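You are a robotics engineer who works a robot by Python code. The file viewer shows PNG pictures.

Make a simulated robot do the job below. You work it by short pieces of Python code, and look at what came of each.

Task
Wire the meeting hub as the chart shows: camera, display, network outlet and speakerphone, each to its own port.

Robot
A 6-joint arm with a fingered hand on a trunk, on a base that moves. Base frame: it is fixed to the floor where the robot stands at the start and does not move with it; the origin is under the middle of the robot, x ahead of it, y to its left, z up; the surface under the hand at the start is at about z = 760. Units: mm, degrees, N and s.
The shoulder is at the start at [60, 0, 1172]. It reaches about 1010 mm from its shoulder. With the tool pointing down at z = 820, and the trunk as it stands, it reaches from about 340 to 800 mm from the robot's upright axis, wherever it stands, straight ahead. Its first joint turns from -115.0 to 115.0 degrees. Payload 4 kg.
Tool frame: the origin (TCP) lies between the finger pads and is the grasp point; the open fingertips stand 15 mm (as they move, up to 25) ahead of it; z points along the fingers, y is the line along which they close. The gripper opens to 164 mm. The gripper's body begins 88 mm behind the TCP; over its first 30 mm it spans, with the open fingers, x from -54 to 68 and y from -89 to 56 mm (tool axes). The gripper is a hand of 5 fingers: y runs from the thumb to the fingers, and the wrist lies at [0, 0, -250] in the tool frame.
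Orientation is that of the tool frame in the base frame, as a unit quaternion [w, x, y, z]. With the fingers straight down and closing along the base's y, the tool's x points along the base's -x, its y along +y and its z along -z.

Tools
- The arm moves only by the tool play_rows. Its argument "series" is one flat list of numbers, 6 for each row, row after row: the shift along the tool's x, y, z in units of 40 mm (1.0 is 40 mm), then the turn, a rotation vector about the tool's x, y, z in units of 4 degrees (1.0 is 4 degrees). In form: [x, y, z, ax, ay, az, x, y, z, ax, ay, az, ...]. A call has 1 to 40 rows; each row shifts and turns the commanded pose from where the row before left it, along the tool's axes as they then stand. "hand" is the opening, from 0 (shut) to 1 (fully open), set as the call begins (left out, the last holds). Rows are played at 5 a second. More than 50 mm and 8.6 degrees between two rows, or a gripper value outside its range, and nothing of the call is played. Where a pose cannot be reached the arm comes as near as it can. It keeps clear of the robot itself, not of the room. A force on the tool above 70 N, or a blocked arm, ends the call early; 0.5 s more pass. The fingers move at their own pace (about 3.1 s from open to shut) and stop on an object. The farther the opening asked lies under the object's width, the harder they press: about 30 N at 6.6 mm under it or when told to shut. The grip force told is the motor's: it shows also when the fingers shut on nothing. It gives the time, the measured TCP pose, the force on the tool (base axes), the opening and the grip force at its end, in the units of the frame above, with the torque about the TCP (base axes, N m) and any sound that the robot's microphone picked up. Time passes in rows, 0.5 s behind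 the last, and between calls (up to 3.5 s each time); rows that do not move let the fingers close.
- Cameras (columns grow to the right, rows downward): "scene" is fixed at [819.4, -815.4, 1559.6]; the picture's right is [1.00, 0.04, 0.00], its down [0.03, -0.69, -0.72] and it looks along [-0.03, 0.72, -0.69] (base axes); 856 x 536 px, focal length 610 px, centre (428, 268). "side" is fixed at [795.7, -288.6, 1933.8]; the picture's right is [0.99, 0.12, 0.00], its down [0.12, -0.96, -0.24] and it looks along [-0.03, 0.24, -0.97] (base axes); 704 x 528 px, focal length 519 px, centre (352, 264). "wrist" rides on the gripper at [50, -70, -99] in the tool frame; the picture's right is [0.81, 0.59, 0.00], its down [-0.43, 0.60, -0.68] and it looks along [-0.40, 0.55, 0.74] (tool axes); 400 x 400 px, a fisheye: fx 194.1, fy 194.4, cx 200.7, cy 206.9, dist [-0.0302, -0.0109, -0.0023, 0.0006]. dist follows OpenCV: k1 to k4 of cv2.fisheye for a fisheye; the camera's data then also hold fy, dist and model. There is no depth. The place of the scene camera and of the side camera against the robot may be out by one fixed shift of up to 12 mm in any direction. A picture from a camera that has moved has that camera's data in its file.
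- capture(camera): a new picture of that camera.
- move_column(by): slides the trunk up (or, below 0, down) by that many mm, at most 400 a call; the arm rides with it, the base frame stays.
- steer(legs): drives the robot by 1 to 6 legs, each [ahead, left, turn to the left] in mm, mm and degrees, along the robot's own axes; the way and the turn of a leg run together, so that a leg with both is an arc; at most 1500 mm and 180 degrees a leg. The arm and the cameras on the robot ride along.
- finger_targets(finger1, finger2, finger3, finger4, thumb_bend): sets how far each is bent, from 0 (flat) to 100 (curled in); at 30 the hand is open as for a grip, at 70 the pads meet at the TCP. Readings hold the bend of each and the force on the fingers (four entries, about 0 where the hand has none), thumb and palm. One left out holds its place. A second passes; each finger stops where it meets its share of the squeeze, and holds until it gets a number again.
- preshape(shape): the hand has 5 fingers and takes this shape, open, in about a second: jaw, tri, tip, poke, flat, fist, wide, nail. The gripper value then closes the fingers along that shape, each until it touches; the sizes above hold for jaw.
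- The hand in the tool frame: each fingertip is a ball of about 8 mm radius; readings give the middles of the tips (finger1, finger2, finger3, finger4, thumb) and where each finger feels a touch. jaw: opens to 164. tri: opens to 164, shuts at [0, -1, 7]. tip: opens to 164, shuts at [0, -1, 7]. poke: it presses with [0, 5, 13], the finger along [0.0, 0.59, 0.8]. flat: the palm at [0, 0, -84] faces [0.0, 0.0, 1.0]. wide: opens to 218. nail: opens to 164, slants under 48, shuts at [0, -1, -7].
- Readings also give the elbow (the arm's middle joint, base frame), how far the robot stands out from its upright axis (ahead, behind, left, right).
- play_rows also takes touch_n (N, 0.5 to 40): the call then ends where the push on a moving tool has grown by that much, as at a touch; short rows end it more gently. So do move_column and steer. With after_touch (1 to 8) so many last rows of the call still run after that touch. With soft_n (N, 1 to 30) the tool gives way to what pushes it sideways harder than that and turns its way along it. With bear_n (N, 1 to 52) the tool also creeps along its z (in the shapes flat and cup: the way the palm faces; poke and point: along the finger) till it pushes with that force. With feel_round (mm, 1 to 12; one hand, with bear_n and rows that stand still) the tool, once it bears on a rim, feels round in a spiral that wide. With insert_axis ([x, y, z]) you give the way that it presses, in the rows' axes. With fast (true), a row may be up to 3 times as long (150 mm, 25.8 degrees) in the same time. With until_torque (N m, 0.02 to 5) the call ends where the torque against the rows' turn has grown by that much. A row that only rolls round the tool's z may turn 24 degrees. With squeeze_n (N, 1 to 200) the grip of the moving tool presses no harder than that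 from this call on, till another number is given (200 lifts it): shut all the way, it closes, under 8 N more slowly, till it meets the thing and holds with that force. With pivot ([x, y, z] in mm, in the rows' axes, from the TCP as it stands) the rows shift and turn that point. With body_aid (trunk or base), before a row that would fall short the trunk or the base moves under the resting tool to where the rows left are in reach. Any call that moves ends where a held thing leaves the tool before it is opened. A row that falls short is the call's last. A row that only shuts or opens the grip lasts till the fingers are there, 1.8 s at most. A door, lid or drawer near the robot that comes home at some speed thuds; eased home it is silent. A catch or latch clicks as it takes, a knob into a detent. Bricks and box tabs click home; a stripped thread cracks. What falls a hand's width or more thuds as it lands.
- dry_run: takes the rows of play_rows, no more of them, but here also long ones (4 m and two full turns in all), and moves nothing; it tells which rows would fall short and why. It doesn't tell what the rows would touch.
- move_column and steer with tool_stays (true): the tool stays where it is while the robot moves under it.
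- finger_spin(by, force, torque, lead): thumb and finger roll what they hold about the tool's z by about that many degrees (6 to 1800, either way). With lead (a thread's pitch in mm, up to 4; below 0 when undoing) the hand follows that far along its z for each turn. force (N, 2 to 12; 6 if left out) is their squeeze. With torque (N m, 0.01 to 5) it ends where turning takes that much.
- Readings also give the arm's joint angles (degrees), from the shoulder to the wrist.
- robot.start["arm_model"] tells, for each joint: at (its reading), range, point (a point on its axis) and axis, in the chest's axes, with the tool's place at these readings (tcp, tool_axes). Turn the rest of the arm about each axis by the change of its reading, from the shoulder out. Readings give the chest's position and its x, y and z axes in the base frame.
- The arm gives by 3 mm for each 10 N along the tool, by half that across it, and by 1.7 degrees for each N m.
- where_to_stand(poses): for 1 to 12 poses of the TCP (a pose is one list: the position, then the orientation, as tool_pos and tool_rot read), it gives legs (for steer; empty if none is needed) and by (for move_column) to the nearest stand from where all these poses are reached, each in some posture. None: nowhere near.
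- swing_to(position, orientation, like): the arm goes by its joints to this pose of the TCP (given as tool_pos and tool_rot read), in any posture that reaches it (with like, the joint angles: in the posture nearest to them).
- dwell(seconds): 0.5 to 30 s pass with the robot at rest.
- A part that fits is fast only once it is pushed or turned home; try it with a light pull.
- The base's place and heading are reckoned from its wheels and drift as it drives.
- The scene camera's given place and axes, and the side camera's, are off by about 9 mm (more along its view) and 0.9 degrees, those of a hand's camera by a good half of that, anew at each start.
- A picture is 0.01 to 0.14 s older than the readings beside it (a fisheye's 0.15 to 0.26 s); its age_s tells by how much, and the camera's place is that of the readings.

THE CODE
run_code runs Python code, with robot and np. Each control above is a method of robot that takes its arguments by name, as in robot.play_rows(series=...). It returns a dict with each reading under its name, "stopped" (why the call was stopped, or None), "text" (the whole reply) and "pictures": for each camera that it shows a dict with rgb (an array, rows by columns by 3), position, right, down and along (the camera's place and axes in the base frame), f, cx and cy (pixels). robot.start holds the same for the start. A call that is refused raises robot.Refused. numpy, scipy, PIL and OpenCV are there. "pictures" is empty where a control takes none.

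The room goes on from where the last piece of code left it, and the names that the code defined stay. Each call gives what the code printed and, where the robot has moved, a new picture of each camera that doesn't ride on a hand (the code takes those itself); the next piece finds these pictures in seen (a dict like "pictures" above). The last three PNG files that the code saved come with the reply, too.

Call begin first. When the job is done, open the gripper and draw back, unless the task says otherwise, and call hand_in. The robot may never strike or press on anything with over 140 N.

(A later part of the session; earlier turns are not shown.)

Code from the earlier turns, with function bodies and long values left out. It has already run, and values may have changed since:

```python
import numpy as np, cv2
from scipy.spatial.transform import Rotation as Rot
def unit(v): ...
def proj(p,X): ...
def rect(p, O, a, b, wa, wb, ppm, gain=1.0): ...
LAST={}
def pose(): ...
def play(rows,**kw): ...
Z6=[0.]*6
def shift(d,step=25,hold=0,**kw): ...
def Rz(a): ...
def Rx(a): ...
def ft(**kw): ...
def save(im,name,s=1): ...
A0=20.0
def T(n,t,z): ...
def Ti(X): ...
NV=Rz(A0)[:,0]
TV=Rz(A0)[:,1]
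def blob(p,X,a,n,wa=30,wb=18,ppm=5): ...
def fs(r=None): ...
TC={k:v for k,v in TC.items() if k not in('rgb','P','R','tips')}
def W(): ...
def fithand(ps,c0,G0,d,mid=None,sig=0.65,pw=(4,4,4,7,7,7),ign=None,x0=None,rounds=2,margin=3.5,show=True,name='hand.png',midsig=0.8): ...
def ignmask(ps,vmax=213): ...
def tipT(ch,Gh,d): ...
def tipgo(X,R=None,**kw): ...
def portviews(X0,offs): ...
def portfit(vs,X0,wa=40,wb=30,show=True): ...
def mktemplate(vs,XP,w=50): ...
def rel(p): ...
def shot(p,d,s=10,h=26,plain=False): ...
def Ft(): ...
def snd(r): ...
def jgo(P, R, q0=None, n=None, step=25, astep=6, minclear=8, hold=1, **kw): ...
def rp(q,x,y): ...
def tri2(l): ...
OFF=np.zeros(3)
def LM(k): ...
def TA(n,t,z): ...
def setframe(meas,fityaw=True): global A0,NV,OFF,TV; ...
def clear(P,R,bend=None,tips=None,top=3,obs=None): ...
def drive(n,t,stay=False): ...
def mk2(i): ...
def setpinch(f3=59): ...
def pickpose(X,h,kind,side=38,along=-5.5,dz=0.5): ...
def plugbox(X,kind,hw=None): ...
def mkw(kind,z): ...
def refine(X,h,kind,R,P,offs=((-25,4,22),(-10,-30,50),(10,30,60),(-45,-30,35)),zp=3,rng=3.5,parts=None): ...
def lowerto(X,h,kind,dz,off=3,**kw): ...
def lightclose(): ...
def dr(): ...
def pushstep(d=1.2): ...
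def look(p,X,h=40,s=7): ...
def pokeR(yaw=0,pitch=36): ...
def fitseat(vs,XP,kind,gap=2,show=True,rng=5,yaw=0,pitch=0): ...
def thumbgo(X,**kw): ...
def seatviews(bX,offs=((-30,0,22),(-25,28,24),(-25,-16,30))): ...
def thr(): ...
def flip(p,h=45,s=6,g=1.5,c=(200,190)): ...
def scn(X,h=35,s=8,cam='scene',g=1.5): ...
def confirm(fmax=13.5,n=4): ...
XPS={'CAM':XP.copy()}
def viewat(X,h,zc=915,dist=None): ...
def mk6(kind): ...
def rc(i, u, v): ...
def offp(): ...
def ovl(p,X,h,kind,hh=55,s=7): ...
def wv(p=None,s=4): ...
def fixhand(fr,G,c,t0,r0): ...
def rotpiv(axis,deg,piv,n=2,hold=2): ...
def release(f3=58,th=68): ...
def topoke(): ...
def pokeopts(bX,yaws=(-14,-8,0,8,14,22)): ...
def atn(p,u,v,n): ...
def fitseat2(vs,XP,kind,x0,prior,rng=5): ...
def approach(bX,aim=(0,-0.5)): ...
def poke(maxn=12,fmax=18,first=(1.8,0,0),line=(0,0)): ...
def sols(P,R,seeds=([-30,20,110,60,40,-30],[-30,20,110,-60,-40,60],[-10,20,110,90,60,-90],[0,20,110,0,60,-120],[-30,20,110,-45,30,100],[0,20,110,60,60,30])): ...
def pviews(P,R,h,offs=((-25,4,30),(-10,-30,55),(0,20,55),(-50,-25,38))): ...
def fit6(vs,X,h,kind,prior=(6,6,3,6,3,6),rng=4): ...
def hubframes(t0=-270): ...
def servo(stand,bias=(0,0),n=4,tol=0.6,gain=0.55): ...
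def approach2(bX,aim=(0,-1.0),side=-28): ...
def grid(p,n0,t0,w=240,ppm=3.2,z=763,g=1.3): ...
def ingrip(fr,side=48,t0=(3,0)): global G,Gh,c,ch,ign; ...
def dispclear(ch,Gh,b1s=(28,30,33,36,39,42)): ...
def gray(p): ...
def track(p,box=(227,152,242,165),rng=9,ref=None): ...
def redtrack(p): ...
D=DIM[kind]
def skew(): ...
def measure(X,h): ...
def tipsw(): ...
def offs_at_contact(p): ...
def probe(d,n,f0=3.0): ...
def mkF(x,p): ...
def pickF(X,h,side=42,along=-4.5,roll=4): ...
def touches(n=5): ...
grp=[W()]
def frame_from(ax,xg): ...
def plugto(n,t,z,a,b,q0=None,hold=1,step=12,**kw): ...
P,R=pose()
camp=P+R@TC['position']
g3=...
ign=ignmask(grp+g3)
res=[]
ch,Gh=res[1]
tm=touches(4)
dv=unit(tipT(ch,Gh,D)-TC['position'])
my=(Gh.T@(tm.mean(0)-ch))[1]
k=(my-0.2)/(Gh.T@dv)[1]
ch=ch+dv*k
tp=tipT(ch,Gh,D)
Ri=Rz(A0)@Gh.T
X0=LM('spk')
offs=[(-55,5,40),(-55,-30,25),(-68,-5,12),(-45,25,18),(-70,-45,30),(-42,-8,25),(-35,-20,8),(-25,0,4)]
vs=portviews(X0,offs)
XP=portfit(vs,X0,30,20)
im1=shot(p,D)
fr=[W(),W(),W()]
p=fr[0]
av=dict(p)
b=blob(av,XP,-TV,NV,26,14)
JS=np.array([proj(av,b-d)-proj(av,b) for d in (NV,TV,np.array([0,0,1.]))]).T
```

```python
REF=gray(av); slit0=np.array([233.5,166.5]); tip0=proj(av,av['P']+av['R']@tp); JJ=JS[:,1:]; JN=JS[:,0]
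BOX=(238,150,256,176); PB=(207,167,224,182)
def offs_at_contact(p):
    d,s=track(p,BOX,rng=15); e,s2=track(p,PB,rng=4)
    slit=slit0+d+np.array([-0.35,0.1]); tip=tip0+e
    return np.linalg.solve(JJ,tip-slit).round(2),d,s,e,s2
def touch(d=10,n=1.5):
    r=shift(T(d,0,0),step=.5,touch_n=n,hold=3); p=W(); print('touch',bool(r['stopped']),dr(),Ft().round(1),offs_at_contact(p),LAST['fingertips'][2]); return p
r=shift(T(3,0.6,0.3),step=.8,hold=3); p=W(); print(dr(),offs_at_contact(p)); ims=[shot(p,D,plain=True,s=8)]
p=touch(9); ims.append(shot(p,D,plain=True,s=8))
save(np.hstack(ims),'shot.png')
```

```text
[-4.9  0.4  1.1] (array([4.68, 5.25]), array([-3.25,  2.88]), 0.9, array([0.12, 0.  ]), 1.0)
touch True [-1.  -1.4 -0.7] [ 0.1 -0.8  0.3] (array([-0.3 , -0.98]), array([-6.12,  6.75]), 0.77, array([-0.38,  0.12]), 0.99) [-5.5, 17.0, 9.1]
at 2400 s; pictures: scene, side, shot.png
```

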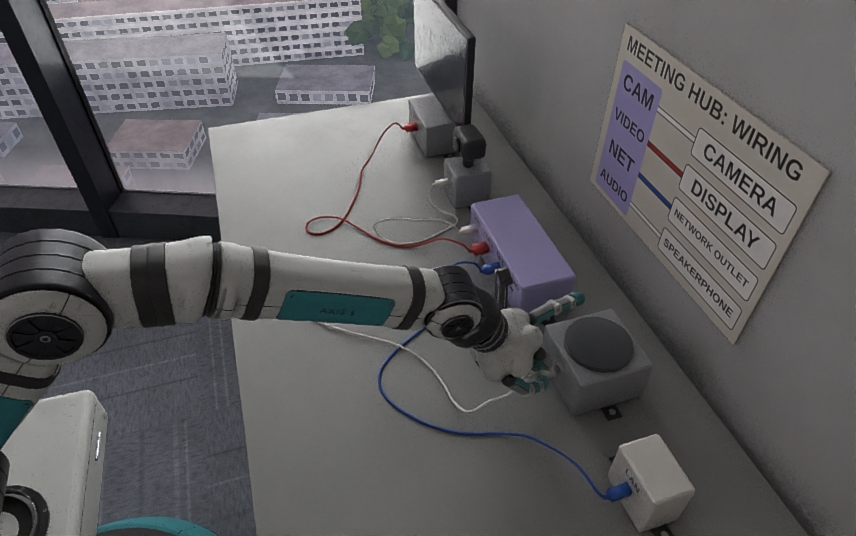

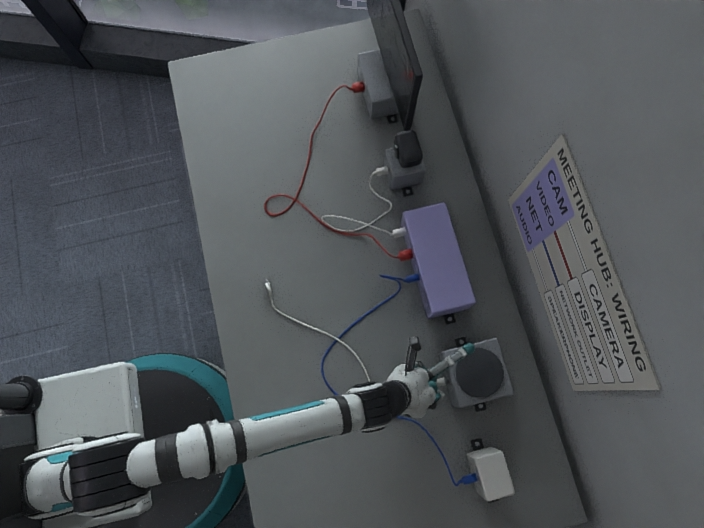

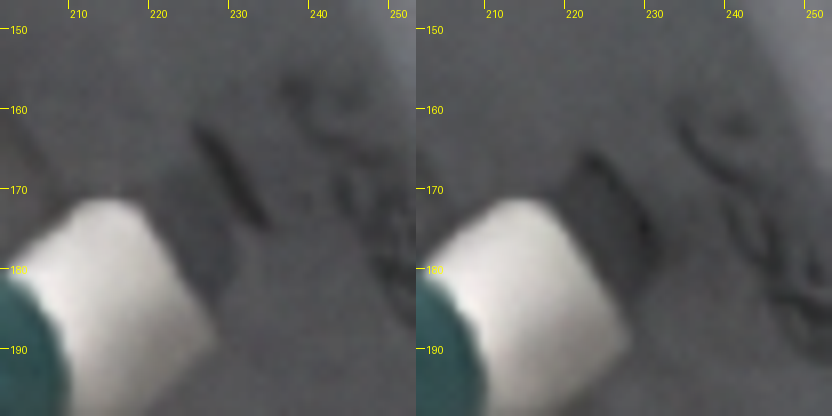

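```python
ims=[]
for i in range(5):
    r,p,F=pushstep(0.9); o=offs_at_contact(p); print('    ',o,'rel',o[1]-o[3]); ims.append(shot(p,D,plain=True,s=7))
    if snd(r) or F[0]<-4.5 or np.linalg.norm(o[3])>1.8: break
save(np.hstack(ims),'shot.png')
```

```text
[-0.3 -0.9  1.9] [-1.7  0.1  0.2] [0.0, 0.1, 7.5, 0.1, 8.1, 0.1] [-6.2 16.4  9. ] [-0.7 -5.1  3.8] []
     (array([-0.89, -2.77]), array([-7.38,  7.5 ]), 0.81, array([-0.5 ,  0.62]), 0.99) rel [-6.88  6.88]
[-0.2 -0.8  1.9] [-2.4  0.5 -0.3] [0.0, 0.0, 7.4, 0.0, 8.4, 0.2] [-6.2 16.4  9. ] [-0.7 -5.1  3.8] []
     (array([-1.04, -2.87]), array([-7.5,  7.5]), 0.84, array([-0.62,  0.5 ]), 0.99) rel [-6.88  7.  ]
[ 2.3 -0.1  1.2] [-4.1  0.5 -0.1] [0.0, 0.0, 7.8, 0.0, 8.6, 0.1] [-7.5 15.3  8.9] [-0.2 -5.8  4. ] []
     (array([-2.37, -3.9 ]), array([-8.62,  9.38]), 0.86, array([-1.62,  1.25]), 0.98) rel [-7.    8.12]
at 2404 s; pictures: scene, side, shot.png
```

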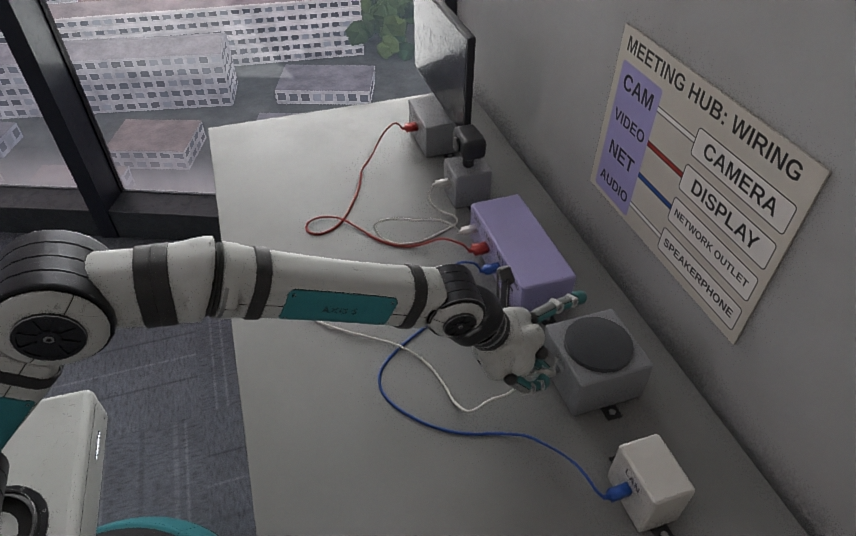

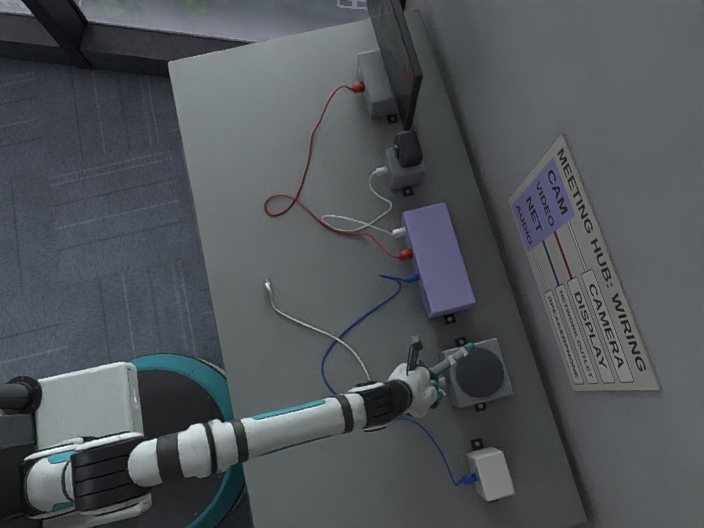

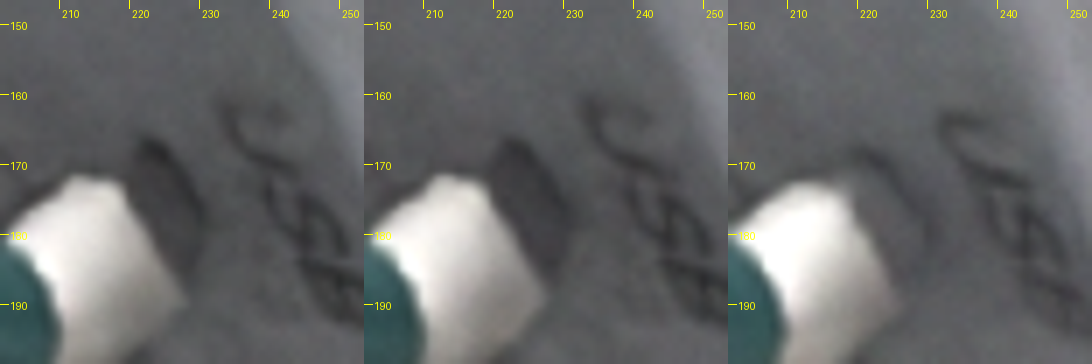

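```python
ims=[]
for i in range(4):
    r,p,F=pushstep(0.9); d,s=track(p,BOX,rng=18); e,s2=track(p,PB,rng=8); print('    ',d,s,e,s2,'rel',d-e,LAST['touch'][2],LAST['touch'][4]); ims.append(shot(p,D,plain=True,s=7))
    if snd(r) or F[0]<-7.5 or abs(e[0]+e[1])>2.0 or LAST['finger forces'][2]<5: break
save(np.hstack(ims),'shot.png')
```

```text
[ 2.7 -0.   1.3] [-4.5  0.9  0.3] [0.1, 0.1, 7.6, 0.0, 8.9, 0.1] [-7.5 15.3  8.9] [-0.2 -5.8  4. ] []
     [-10.     9.75] 0.78 [-2.25  1.25] 0.99 rel [-7.75  8.5 ] [-6.4, 10.3, 9.9] [-4.8, -5.0, 13.4]
[ 2.3 -0.5  3. ] [-3.8  0.7  0.6] [0.1, 0.0, 7.1, 0.0, 7.3, 0.1] [-7.5 15.3  8.9] [-0.2 -5.8  4. ] []
     [-11.88  10.25] 0.82 [-3.12  1.  ] 0.98 rel [-8.75  9.25] [-8.0, 9.9, 10.2] [-4.6, -5.2, 13.1]
at 2406 s; pictures: scene, side, shot.png
```

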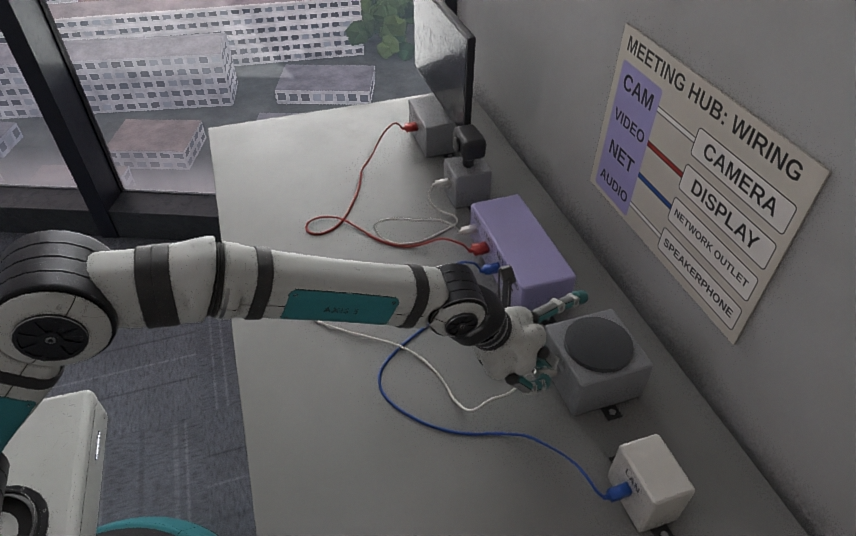

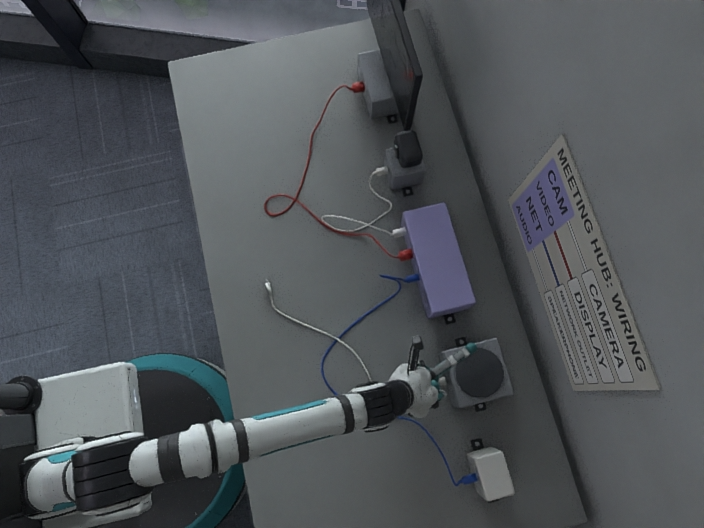

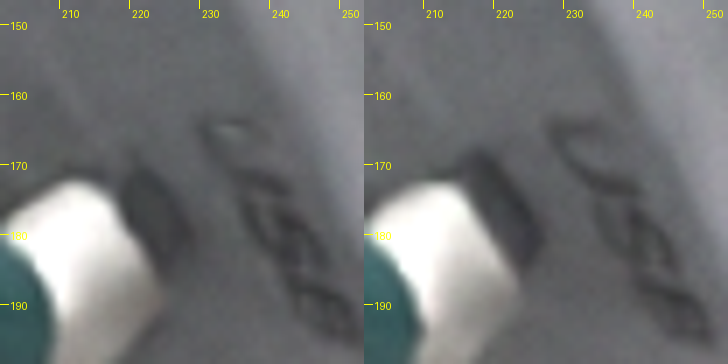

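```python
ims=[]
def pushvis(dn=0.9,gain=0.5):
    global e
    z=np.linalg.solve(JS[:,[0,2]],e)[1]   # plug's sag relative to the hand
    F=Ft(); r=shift(T(dn,np.clip(F[1]*0.2,-.4,.4),np.clip(-z*gain,-0.9,0.9)),step=.6,hold=3); p=W(); F=Ft()
    d,s=track(p,BOX,rng=20); e,s2=track(p,PB,rng=9); print(dr(),F.round(1),LAST['finger forces'][2],LAST['finger forces'][4],'back,sag',np.linalg.solve(JS[:,[0,2]],e).round(1),'rel',d-e,s,s2,snd(r)); ims.append(shot(p,D,plain=True,s=7)); return r,p,F
for i in range(5):
    r,p,F=pushvis(0.6 if i==0 else 0.9)
    if snd(r) or F[0]<-7.5 or abs(np.linalg.solve(JS[:,[0,2]],e)[1])>3 or LAST['finger forces'][2]<5: break
save(np.hstack(ims),'shot.png'); print(LAST['touch']); fs()
```

```text
[ 2.7 -0.8  1.1] [-3.2  0.4  0.4] 6.5 6.9 back,sag [2.  2.5] rel [-8.12  9.62] 0.81 0.97 []
[ 5.4 -1.4 -0.8] [-3.9 -0.4  0.4] 7.2 7.4 back,sag [2.8 2.3] rel [-7.38 10.5 ] 0.86 0.95 []
[ 6.2 -0.3 -0.1] [-5.4 -0.3  0.7] 7.9 7.8 back,sag [3.  1.4] rel [-7.5  10.75] 0.85 0.93 []
[ 6.4  0.1 -0.5] [-5.4 -0.3  0.8] 7.8 8.3 back,sag [3.3 1.2] rel [-7.25 10.88] 0.84 0.92 []
[ 7.5 -0.1 -2.5] [-5.1  1.6  0.2] 7.0 9.0 back,sag [3.8 1.8] rel [-6.   12.88] 0.85 0.86 []
[None, None, [-8.2, 9.2, 9.6], None, [-4.0, -5.8, 12.6]]
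bend [0.0, 90.0, 64.0, 100.0, 70.0] f3 [-10.2  14.6   9.5] th [-0.7 -5.   3.9] dist 22.5 skew 14 ff [0.1, 0.0, 7.0, 0.1, 9.0, 0.0] F [-5.39, -0.28, 0.21]
at 2412 s; pictures: scene, side, shot.png
```

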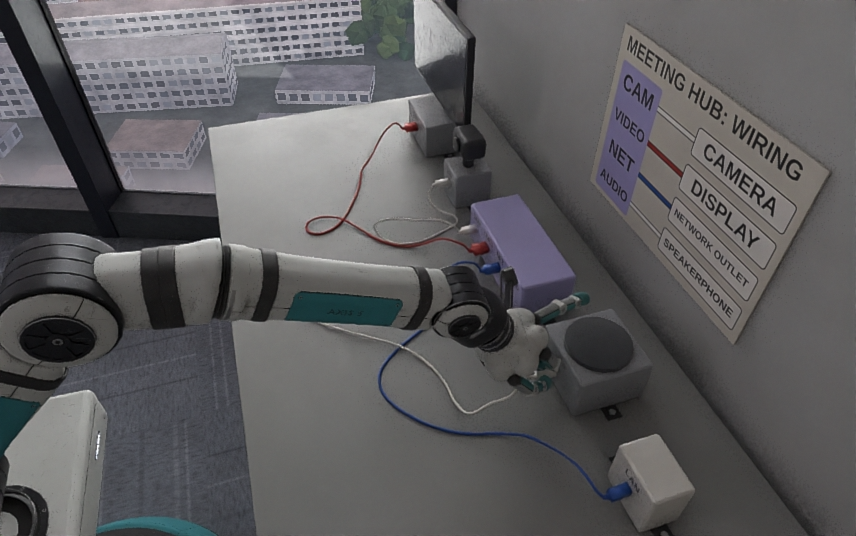

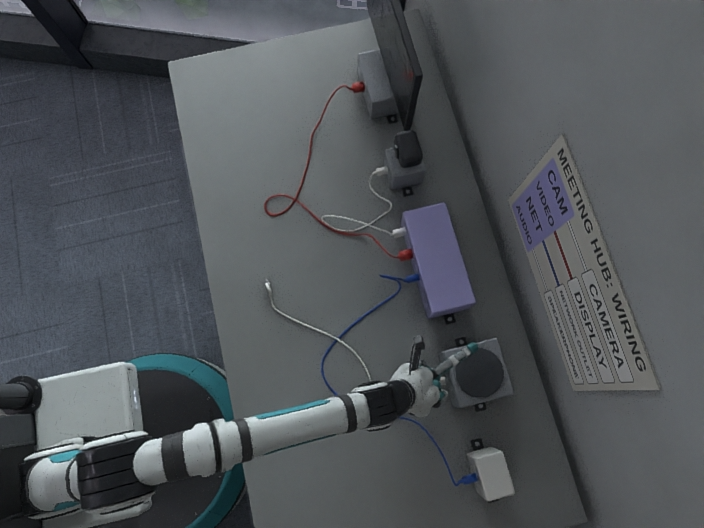

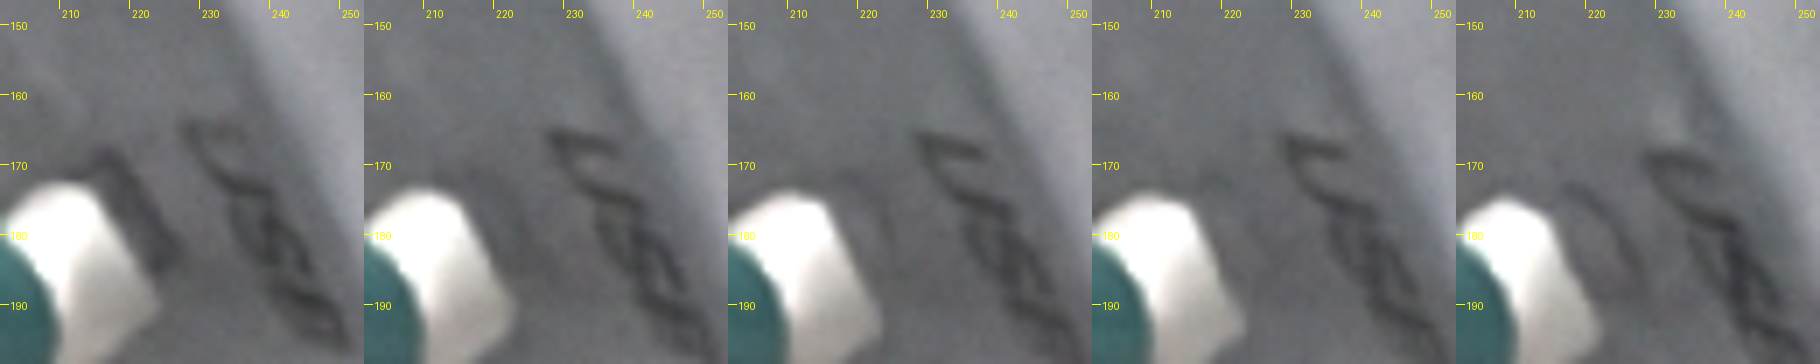

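```python
r=shift(T(-1.5,0.4,0),step=.6,hold=4); print(dr(),Ft().round(1)); fs()
fr=[W(),W(),W()]; p=fr[0]; av2=dict(p); av2['rgb']=np.mean([q['rgb'] for q in fr],0).astype(np.uint8)
tm2=touches(4); P,R=pose(); print('axis',Ti(R@unit(tm2[1]-tm2[0])).round(2),'before',Ti(R@unit(tm[1]-tm[0])).round(2),'mid moved',Ti(R@(tm2.mean(0)-tm.mean(0))).round(1))
ign=ignmask(fr)
c1,G1,xh=fithand(fr,ch-Gh[:,0]*4,Gh,D,mid=tm2.mean(0),ign=ign,pw=(3,1.5,1.5,6,6,6),midsig=5); print((Gh.T@(c1-ch)).round(1),np.degrees(Rot.from_matrix(Rz(A0).T@R@G1).as_rotvec()).round(1),[(G1.T@(tm2[i]-c1)).round(1) for i in (0,1)],'tip',Ti(P+R@tipT(c1,G1,D)-XP).round(1))
save(np.hstack([shot(av2,D,plain=True,s=12),shot(av,D,plain=True,s=12)]),'shot.png')
```

```text
[ 6.9 -1.7 -2.5] [-0.7 -0.4  0.2]
bend [0.0, 90.0, 64.0, 100.0, 70.0] f3 [-9.1 15.2  8.8] th [-0.7 -5.   3.9] dist 22.4 skew 13 ff [0.1, 0.0, 7.3, 0.1, 7.2, 0.0] F [-0.53, -0.6, 0.23]
axis [0.22 0.98 0.  ] before [ 0.05  0.99 -0.14] mid moved [-0.9  1.8 -0.9]
x [-2.14  2.49  1.29  2.33 -0.71 -4.56] sd [0.3  0.43 0.73 0.98 0.78 0.58] cost 158.3 685
[-6.1  2.5  1.3] [ 1.9 -0.5 -5. ] [array([-5.1, -9.2, -0.7]), array([-2.9,  7.6, -1.2])] tip [ 0.6 -1.  -1. ]
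at 2415 s; pictures: scene, side, hand.png, shot.png
```

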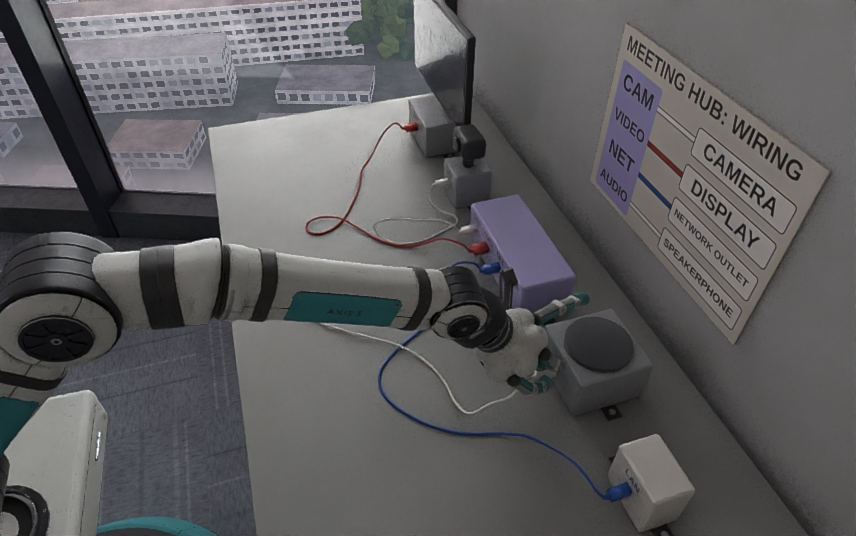

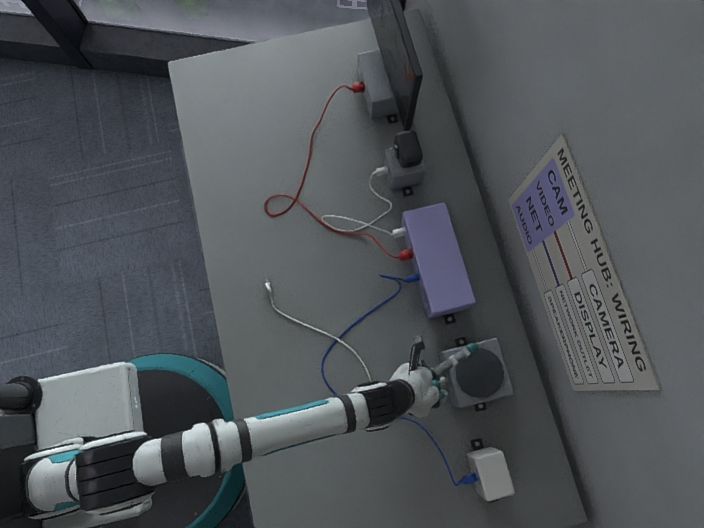

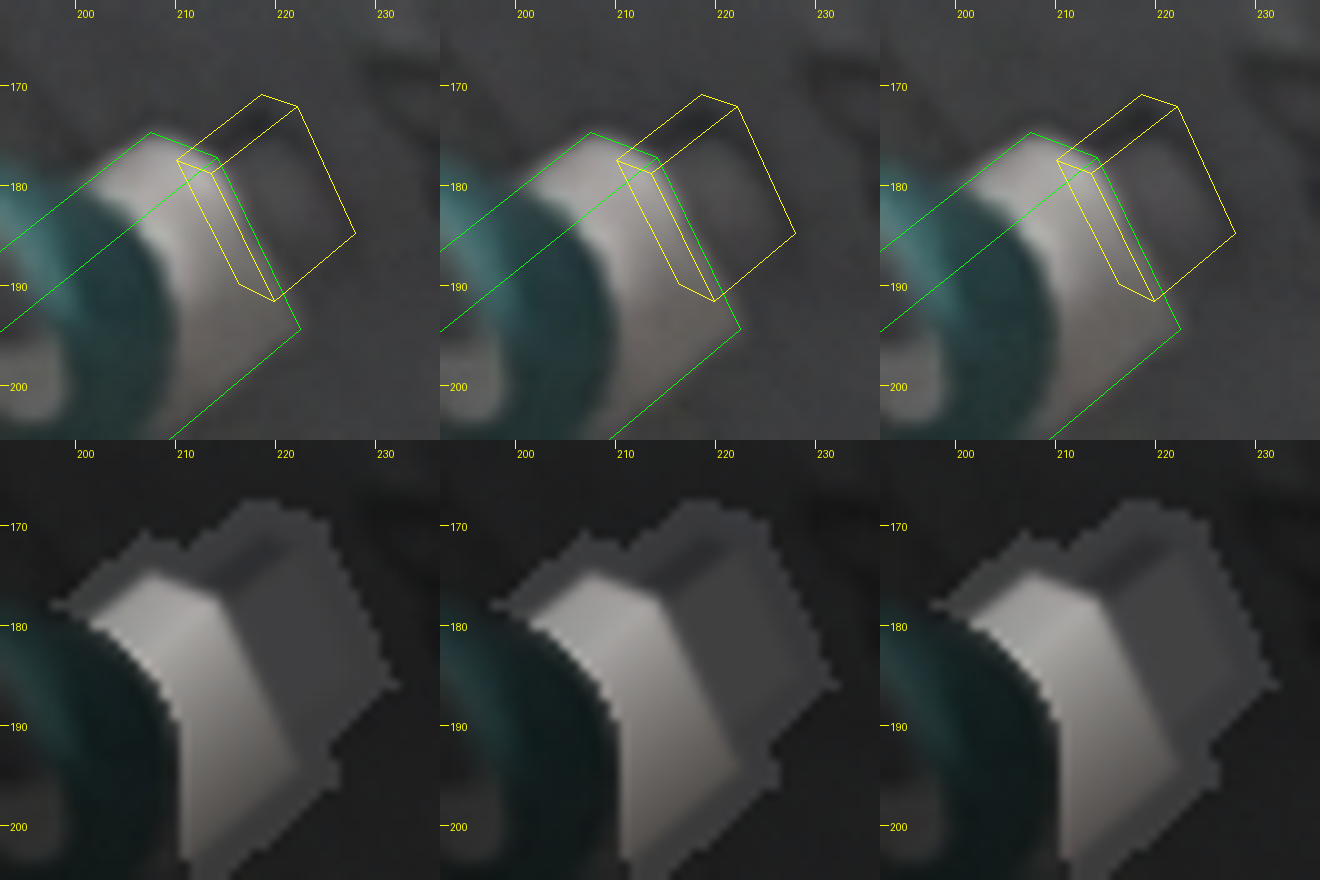

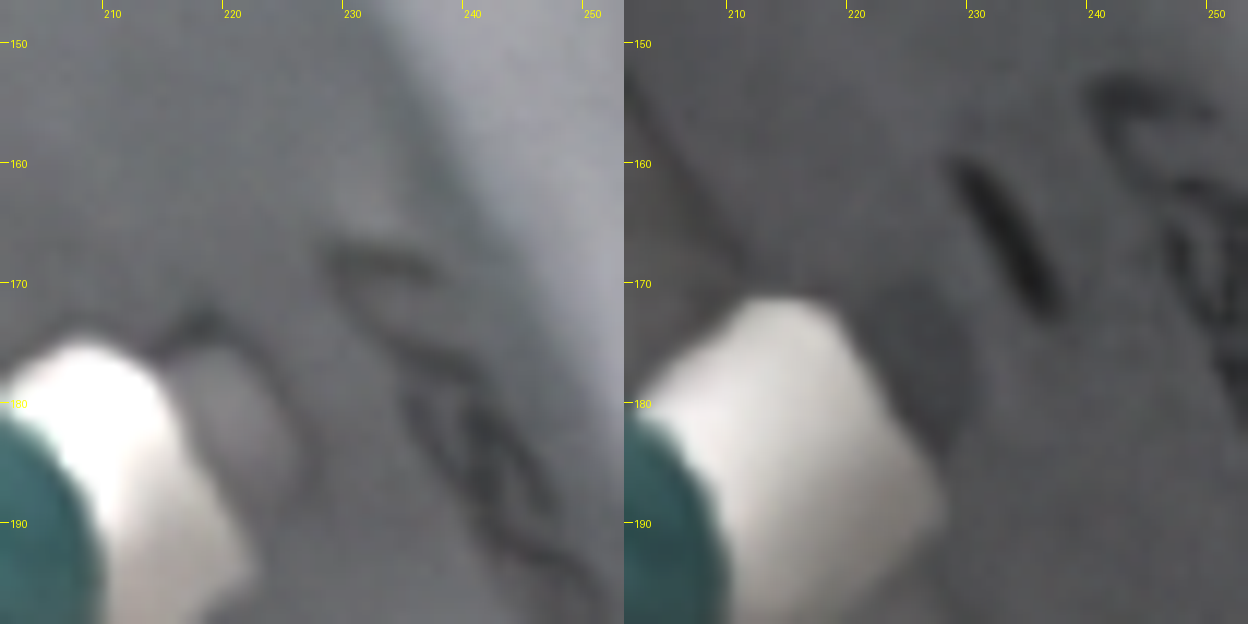

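```python
ch,Gh=c1,G1; tp=tipT(ch,Gh,D)
r=shift(T(0.3,-2.0,0),step=.6,hold=3); print(dr(),Ft().round(1)); ims=[shot(W(),D,plain=True,s=8)]
r=ft(finger3=72); fs(); play([Z6]*2); fs(); print(Ft().round(1),LAST.get('touch')); ims.append(shot(W(),D,plain=True,s=8))
save(np.hstack(ims),'shot.png')
```

```text
[-0.4 -3.  -0.9] [-2.6  1.5 -0.1]
bend [0.0, 90.0, 64.0, 100.0, 70.0] f3 [-7.7 15.1  8.8] th [-0.7 -5.   3.9] dist 21.8 skew 13 ff [0.1, 0.0, 7.5, 0.0, 9.5, 0.0] F [-3.57, -0.47, -0.33]
bend [0.0, 90.0, 64.0, 100.0, 70.0] f3 [-7.7 15.1  8.8] th [-0.7 -5.   3.9] dist 21.8 skew 13 ff [0.0, 0.1, 7.4, 0.1, 9.5, 0.1] F [-4.73, -0.45, 0.15]
[-4.6  1.3  0.2] [None, None, [-7.6, 10.1, 9.7], None, [-3.6, -5.7, 12.3]]
at 2417 s; pictures: scene, side, shot.png
```

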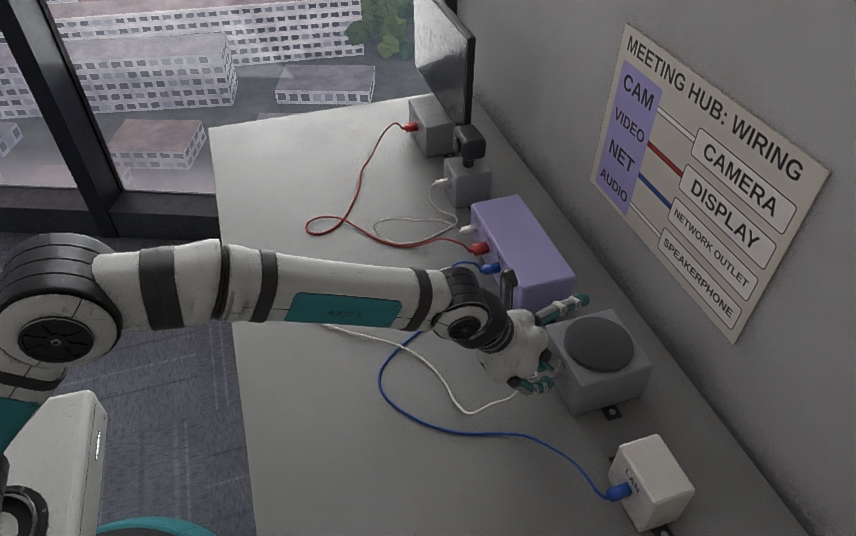

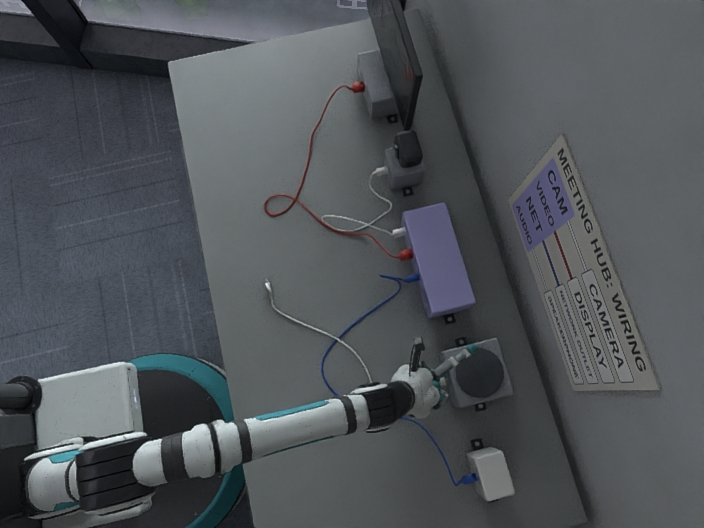

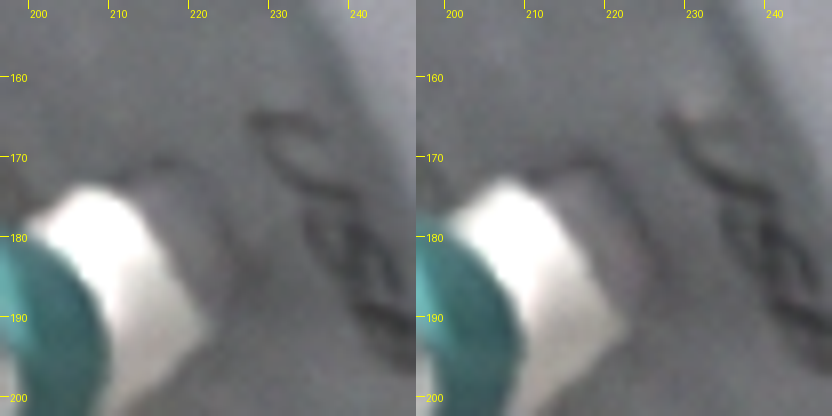

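```python
r=shift(T(-1.0,0.5,0),step=.6,hold=2); print(dr(),Ft().round(1)); fs(); ims=[]
play([Z6],squeeze_n=45); fs(); print(Ft().round(1)); play([Z6]*2); fs(); print(Ft().round(1),LAST.get('touch')); ims.append(shot(W(),D,plain=True,s=8))
if 3<LAST['finger forces'][2]<11:
    r=ft(finger3=72); fs(); play([Z6]*2); fs(); print(Ft().round(1),LAST.get('touch')); ims.append(shot(W(),D,plain=True,s=8))
save(np.hstack(ims),'shot.png')
```

```text
[-0.3 -2.8 -1.4] [-2.7  0.2  0.5]
bend [0.0, 90.0, 64.0, 100.0, 70.0] f3 [-7.7 15.1  8.8] th [-0.7 -5.   3.9] dist 21.8 skew 13 ff [0.0, 0.0, 7.8, 0.0, 8.5, 0.1] F [-2.63, -0.82, 0.5]
bend [0.0, 90.0, 64.0, 100.0, 70.0] f3 [-7.7 15.1  8.8] th [-0.7 -5.   3.9] dist 21.8 skew 13 ff [0.0, 0.0, 7.8, 0.1, 8.5, 0.0] F [-2.92, -1.49, -0.24]
[-3.3 -0.4 -0.2]
bend [0.0, 90.0, 64.0, 100.0, 70.0] f3 [-7.7 15.1  8.8] th [-0.7 -5.   3.9] dist 21.8 skew 13 ff [0.1, 0.0, 7.8, 0.1, 8.5, 0.1] F [-2.98, -1.54, -0.08]
[-3.3 -0.4 -0.1] [None, None, [-7.5, 9.7, 9.8], None, [-4.7, -6.2, 13.0]]
bend [0.0, 90.0, 64.0, 100.0, 70.0] f3 [-8.  14.4  9.8] th [-0.7 -5.   3.9] dist 21.6 skew 16 ff [0.0, 0.0, 8.5, 0.0, 9.0, 0.0] F [-3.02, -1.66, 0.02]
bend [0.0, 90.0, 64.0, 100.0, 70.0] f3 [-8.  14.4  9.8] th [-0.7 -5.   3.9] dist 21.6 skew 16 ff [0.1, 0.1, 8.5, 0.0, 9.1, 0.0] F [-2.81, -1.85, -0.23]
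[-3.3 -0.7 -0.2] [None, None, [-7.9, 8.4, 11.1], None, [-3.8, -6.3, 12.6]]
at 2421 s; pictures: scene, side, shot.png
```

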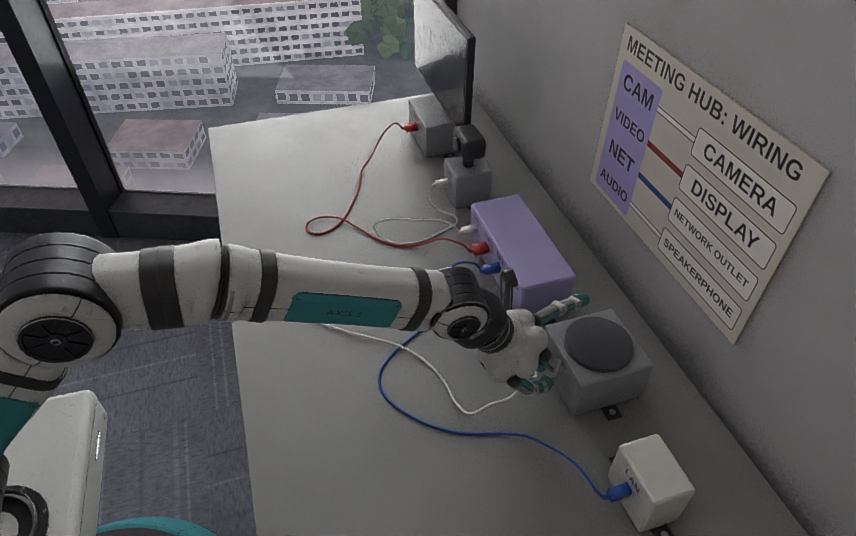

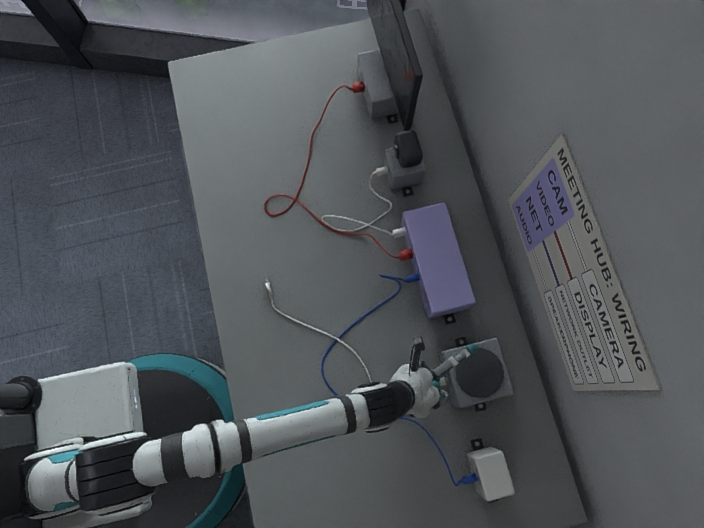

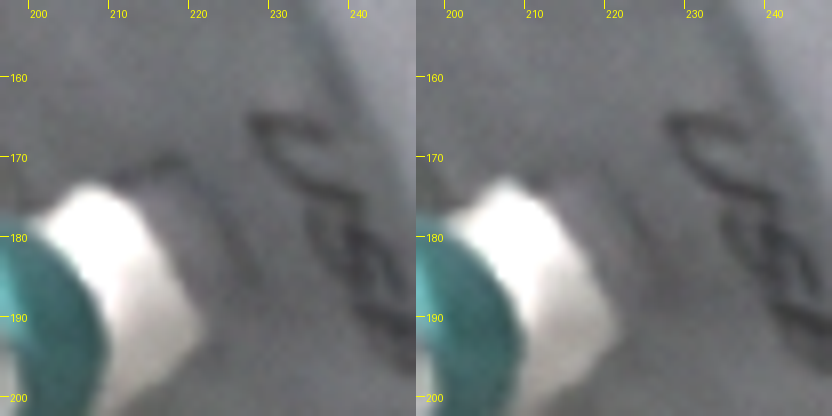

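```python
ims=[]
for b3 in (73,74,75,76):
    r=ft(finger3=b3); play([Z6]*2); fs(); print(Ft().round(1),LAST.get('touch')); ims.append(shot(W(),D,plain=True,s=7))
    if LAST['finger forces'][2]>11.5 or LAST['finger forces'][2]<5 or abs(Ft()[1])>2.5 or skew()<3: break
save(np.hstack(ims),'shot.png')
```

```text
bend [0.0, 90.0, 65.0, 100.0, 70.0] f3 [-8.1 14.2  9.8] th [-0.5 -6.   4. ] dist 22.3 skew 15 ff [0.0, 0.0, 9.5, 0.0, 9.9, 0.1] F [-2.97, -1.63, 0.32]
[-3.4 -0.5  0.3] [None, None, [-6.7, 8.8, 10.2], None, [-4.3, -6.4, 12.8]]
bend [0.0, 90.0, 65.0, 100.0, 70.0] f3 [-8.1 14.2  9.8] th [-0.5 -6.   4. ] dist 22.3 skew 15 ff [0.1, 0.1, 9.6, 0.1, 10.3, 0.0] F [-3.04, -1.84, 0.7]
[-3.5 -0.6  0.7] [None, None, [-6.7, 9.4, 10.0], None, [-3.8, -6.6, 12.9]]
bend [0.0, 90.0, 65.0, 100.0, 70.0] f3 [-8.1 14.2  9.8] th [-0.5 -6.   4. ] dist 22.3 skew 15 ff [0.0, 0.1, 9.7, 0.0, 10.3, 0.1] F [-3.31, -1.93, 0.44]
[-3.8 -0.6  0.4] [None, None, [-7.4, 9.7, 10.2], None, [-4.2, -6.9, 13.1]]
bend [0.0, 90.0, 65.0, 100.0, 70.0] f3 [-8.1 14.2  9.8] th [-0.5 -6.   4. ] dist 22.3 skew 15 ff [0.0, 0.1, 9.7, 0.0, 10.4, 0.1] F [-3.11, -1.67, 0.76]
[-3.5 -0.5  0.8] [None, None, [-7.4, 9.4, 10.0], None, [-3.2, -5.7, 11.9]]
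at 2426 s; pictures: scene, side, shot.png
```

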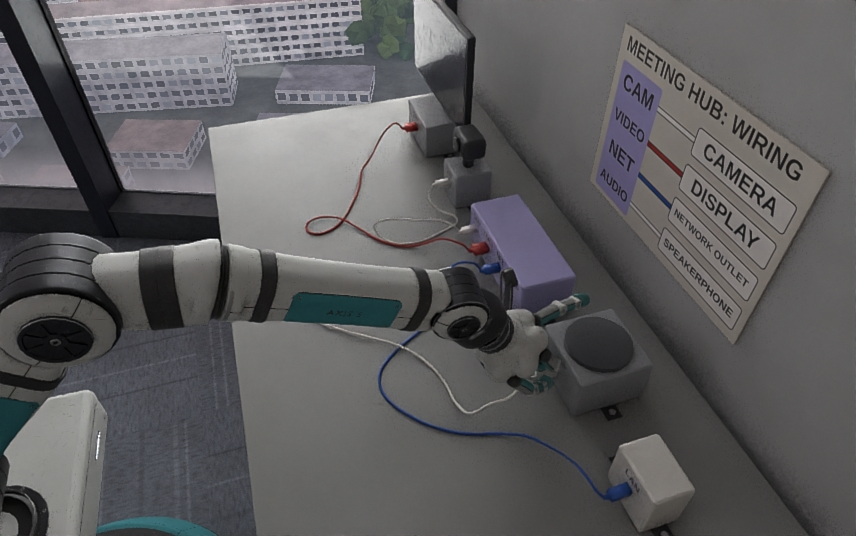

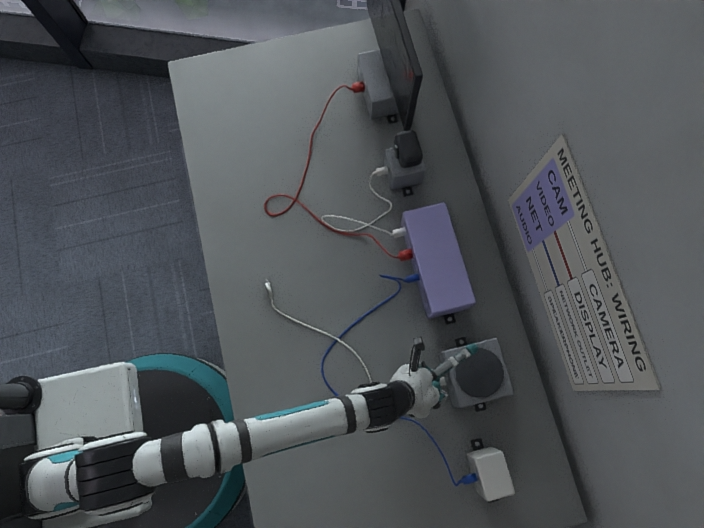

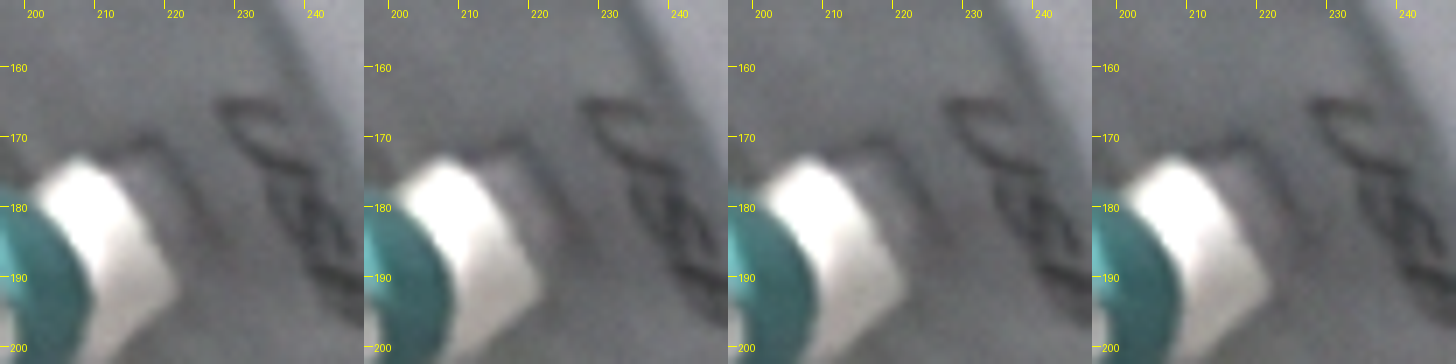

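```python
ims=[]
play([Z6],squeeze_n=65); fs()
for b3 in (76,76,76):
    r=ft(finger3=b3); play([Z6]*2); fs(); print(Ft().round(1),LAST.get('touch')); ims.append(shot(W(),D,plain=True,s=7))
    if LAST['finger forces'][2]>12.5 or LAST['finger forces'][2]<5 or abs(Ft()[1])>2.5 or skew()<3: break
save(np.hstack(ims),'shot.png')
```

```text
bend [0.0, 90.0, 65.0, 100.0, 70.0] f3 [-8.1 14.2  9.8] th [-0.5 -6.   4. ] dist 22.3 skew 15 ff [0.0, 0.0, 9.7, 0.0, 10.2, 0.1] F [-2.87, -1.9, 0.64]
bend [0.0, 90.0, 65.0, 100.0, 70.0] f3 [-8.1 14.2  9.8] th [-0.5 -6.   4. ] dist 22.3 skew 15 ff [0.1, 0.1, 9.7, 0.0, 10.2, 0.0] F [-3.3, -1.91, 0.41]
[-3.8 -0.6  0.4] [None, None, [-7.6, 9.0, 10.1], None, [-4.0, -6.1, 13.3]]
bend [0.0, 90.0, 65.0, 100.0, 70.0] f3 [-8.1 14.2  9.8] th [-0.5 -6.   4. ] dist 22.3 skew 15 ff [0.0, 0.1, 9.7, 0.0, 10.3, 0.0] F [-3.37, -2.07, 0.49]
[-3.9 -0.7  0.5] [None, None, [-7.2, 9.2, 9.0], None, [-3.8, -6.2, 13.0]]
bend [0.0, 90.0, 65.0, 100.0, 70.0] f3 [-8.1 14.2  9.8] th [-0.5 -6.   4. ] dist 22.3 skew 15 ff [0.0, 0.0, 9.6, 0.1, 10.4, 0.1] F [-2.76, -1.54, 0.49]
[-3.1 -0.5  0.5] [None, None, [-7.0, 9.2, 10.1], None, [-4.1, -6.3, 12.4]]
at 2431 s; pictures: scene, side, shot.png
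```

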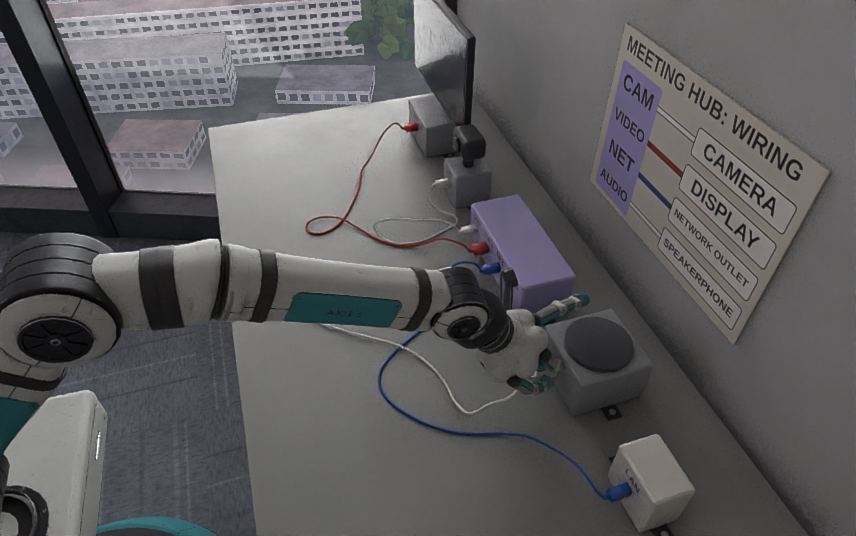

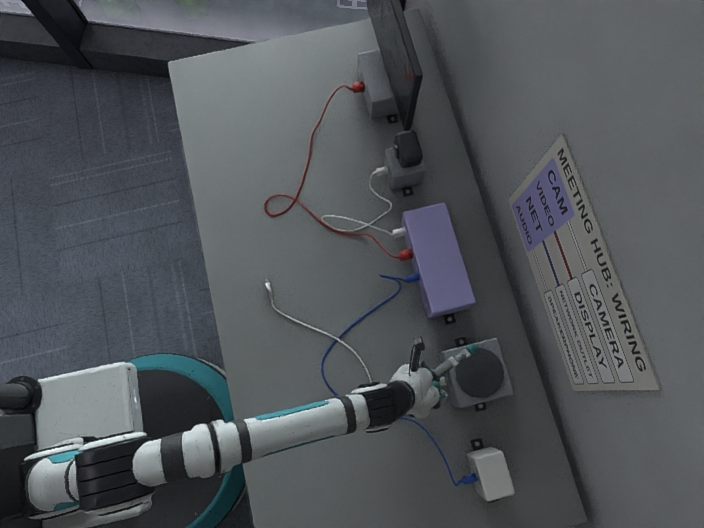

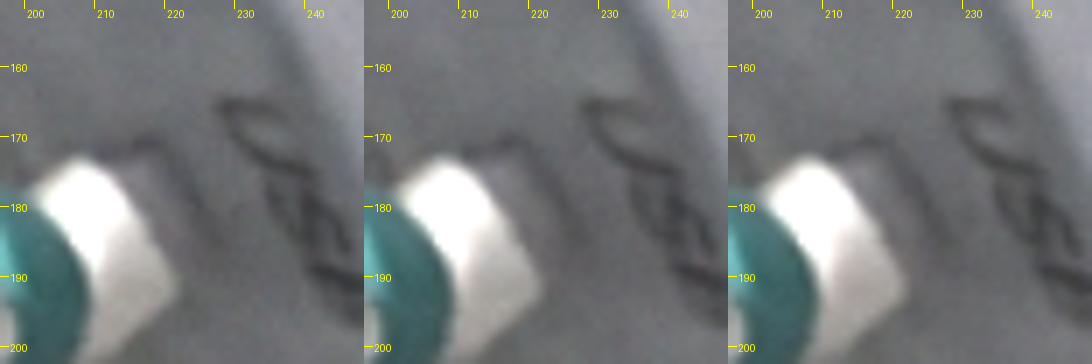

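```python
fr=[W(),W(),W()]; av3=dict(fr[0]); av3['rgb']=np.mean([q['rgb'] for q in fr],0).astype(np.uint8); REF=gray(av3)
BOX=(226,162,246,192); PB=(203,169,224,196)
ims=[]
def push2(dn=0.9,dt=0,dz=0):
    F=Ft(); r=shift(T(dn,dt+np.clip(F[1]*0.25,-.5,.5),dz+np.clip((F[2]-0.4)*0.25,-.4,.4)),step=.6,hold=3); p=W(); F=Ft()
    d,s=track(p,BOX,rng=12); e,s2=track(p,PB,rng=9); print(dr(),F.round(1),LAST['finger forces'][2],LAST['finger forces'][4],'port',d,'plug',e,'depth+ %.1f'%((d-e)@JN/(JN@JN)),s,s2,LAST['fingertips'][2],snd(r)); ims.append(shot(p,D,plain=True,s=7)); return r,p,F,e
for i in range(5):
    r,p,F,e=push2(0.9)
    if snd(r) or F[0]<-10 or np.linalg.norm(e)>3.5 or LAST['finger forces'][2]<5: break
save(np.hstack(ims),'shot.png')
```

```text
[ 0.5 -1.9  1.1] [-3.1 -0.8  0.2] 9.5 10.3 port [-0.38  0.12] plug [0. 0.] depth+ 0.3 0.97 0.99 [-8.1, 14.2, 9.8] []
[ 0.6 -1.9  0.9] [-5.5 -0.5  0.1] 9.6 10.7 port [-0.38  0.12] plug [-0.12  0.  ] depth+ 0.2 0.98 0.99 [-8.1, 14.2, 9.8] []
[ 0.6 -1.9  0.9] [-5.6 -0.4  0.2] 9.7 10.8 port [-0.38  0.25] plug [-0.12  0.  ] depth+ 0.3 0.97 0.99 [-8.1, 14.2, 9.8] []
[ 0.9 -2.1  0.5] [-7.9 -0.5  0.6] 9.9 12.3 port [-0.25  0.38] plug [-0.12  0.  ] depth+ 0.3 0.96 0.99 [-8.1, 14.2, 9.8] []
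[ 1.2 -1.9 -0.6] [-9.4 -0.8  0.7] 10.1 12.1 port [-1.25  1.12] plug [-0.25  0.38] depth+ 1.1 0.95 0.97 [-9.4, 14.0, 8.6] []
at 2436 s; pictures: scene, side, shot.png
```

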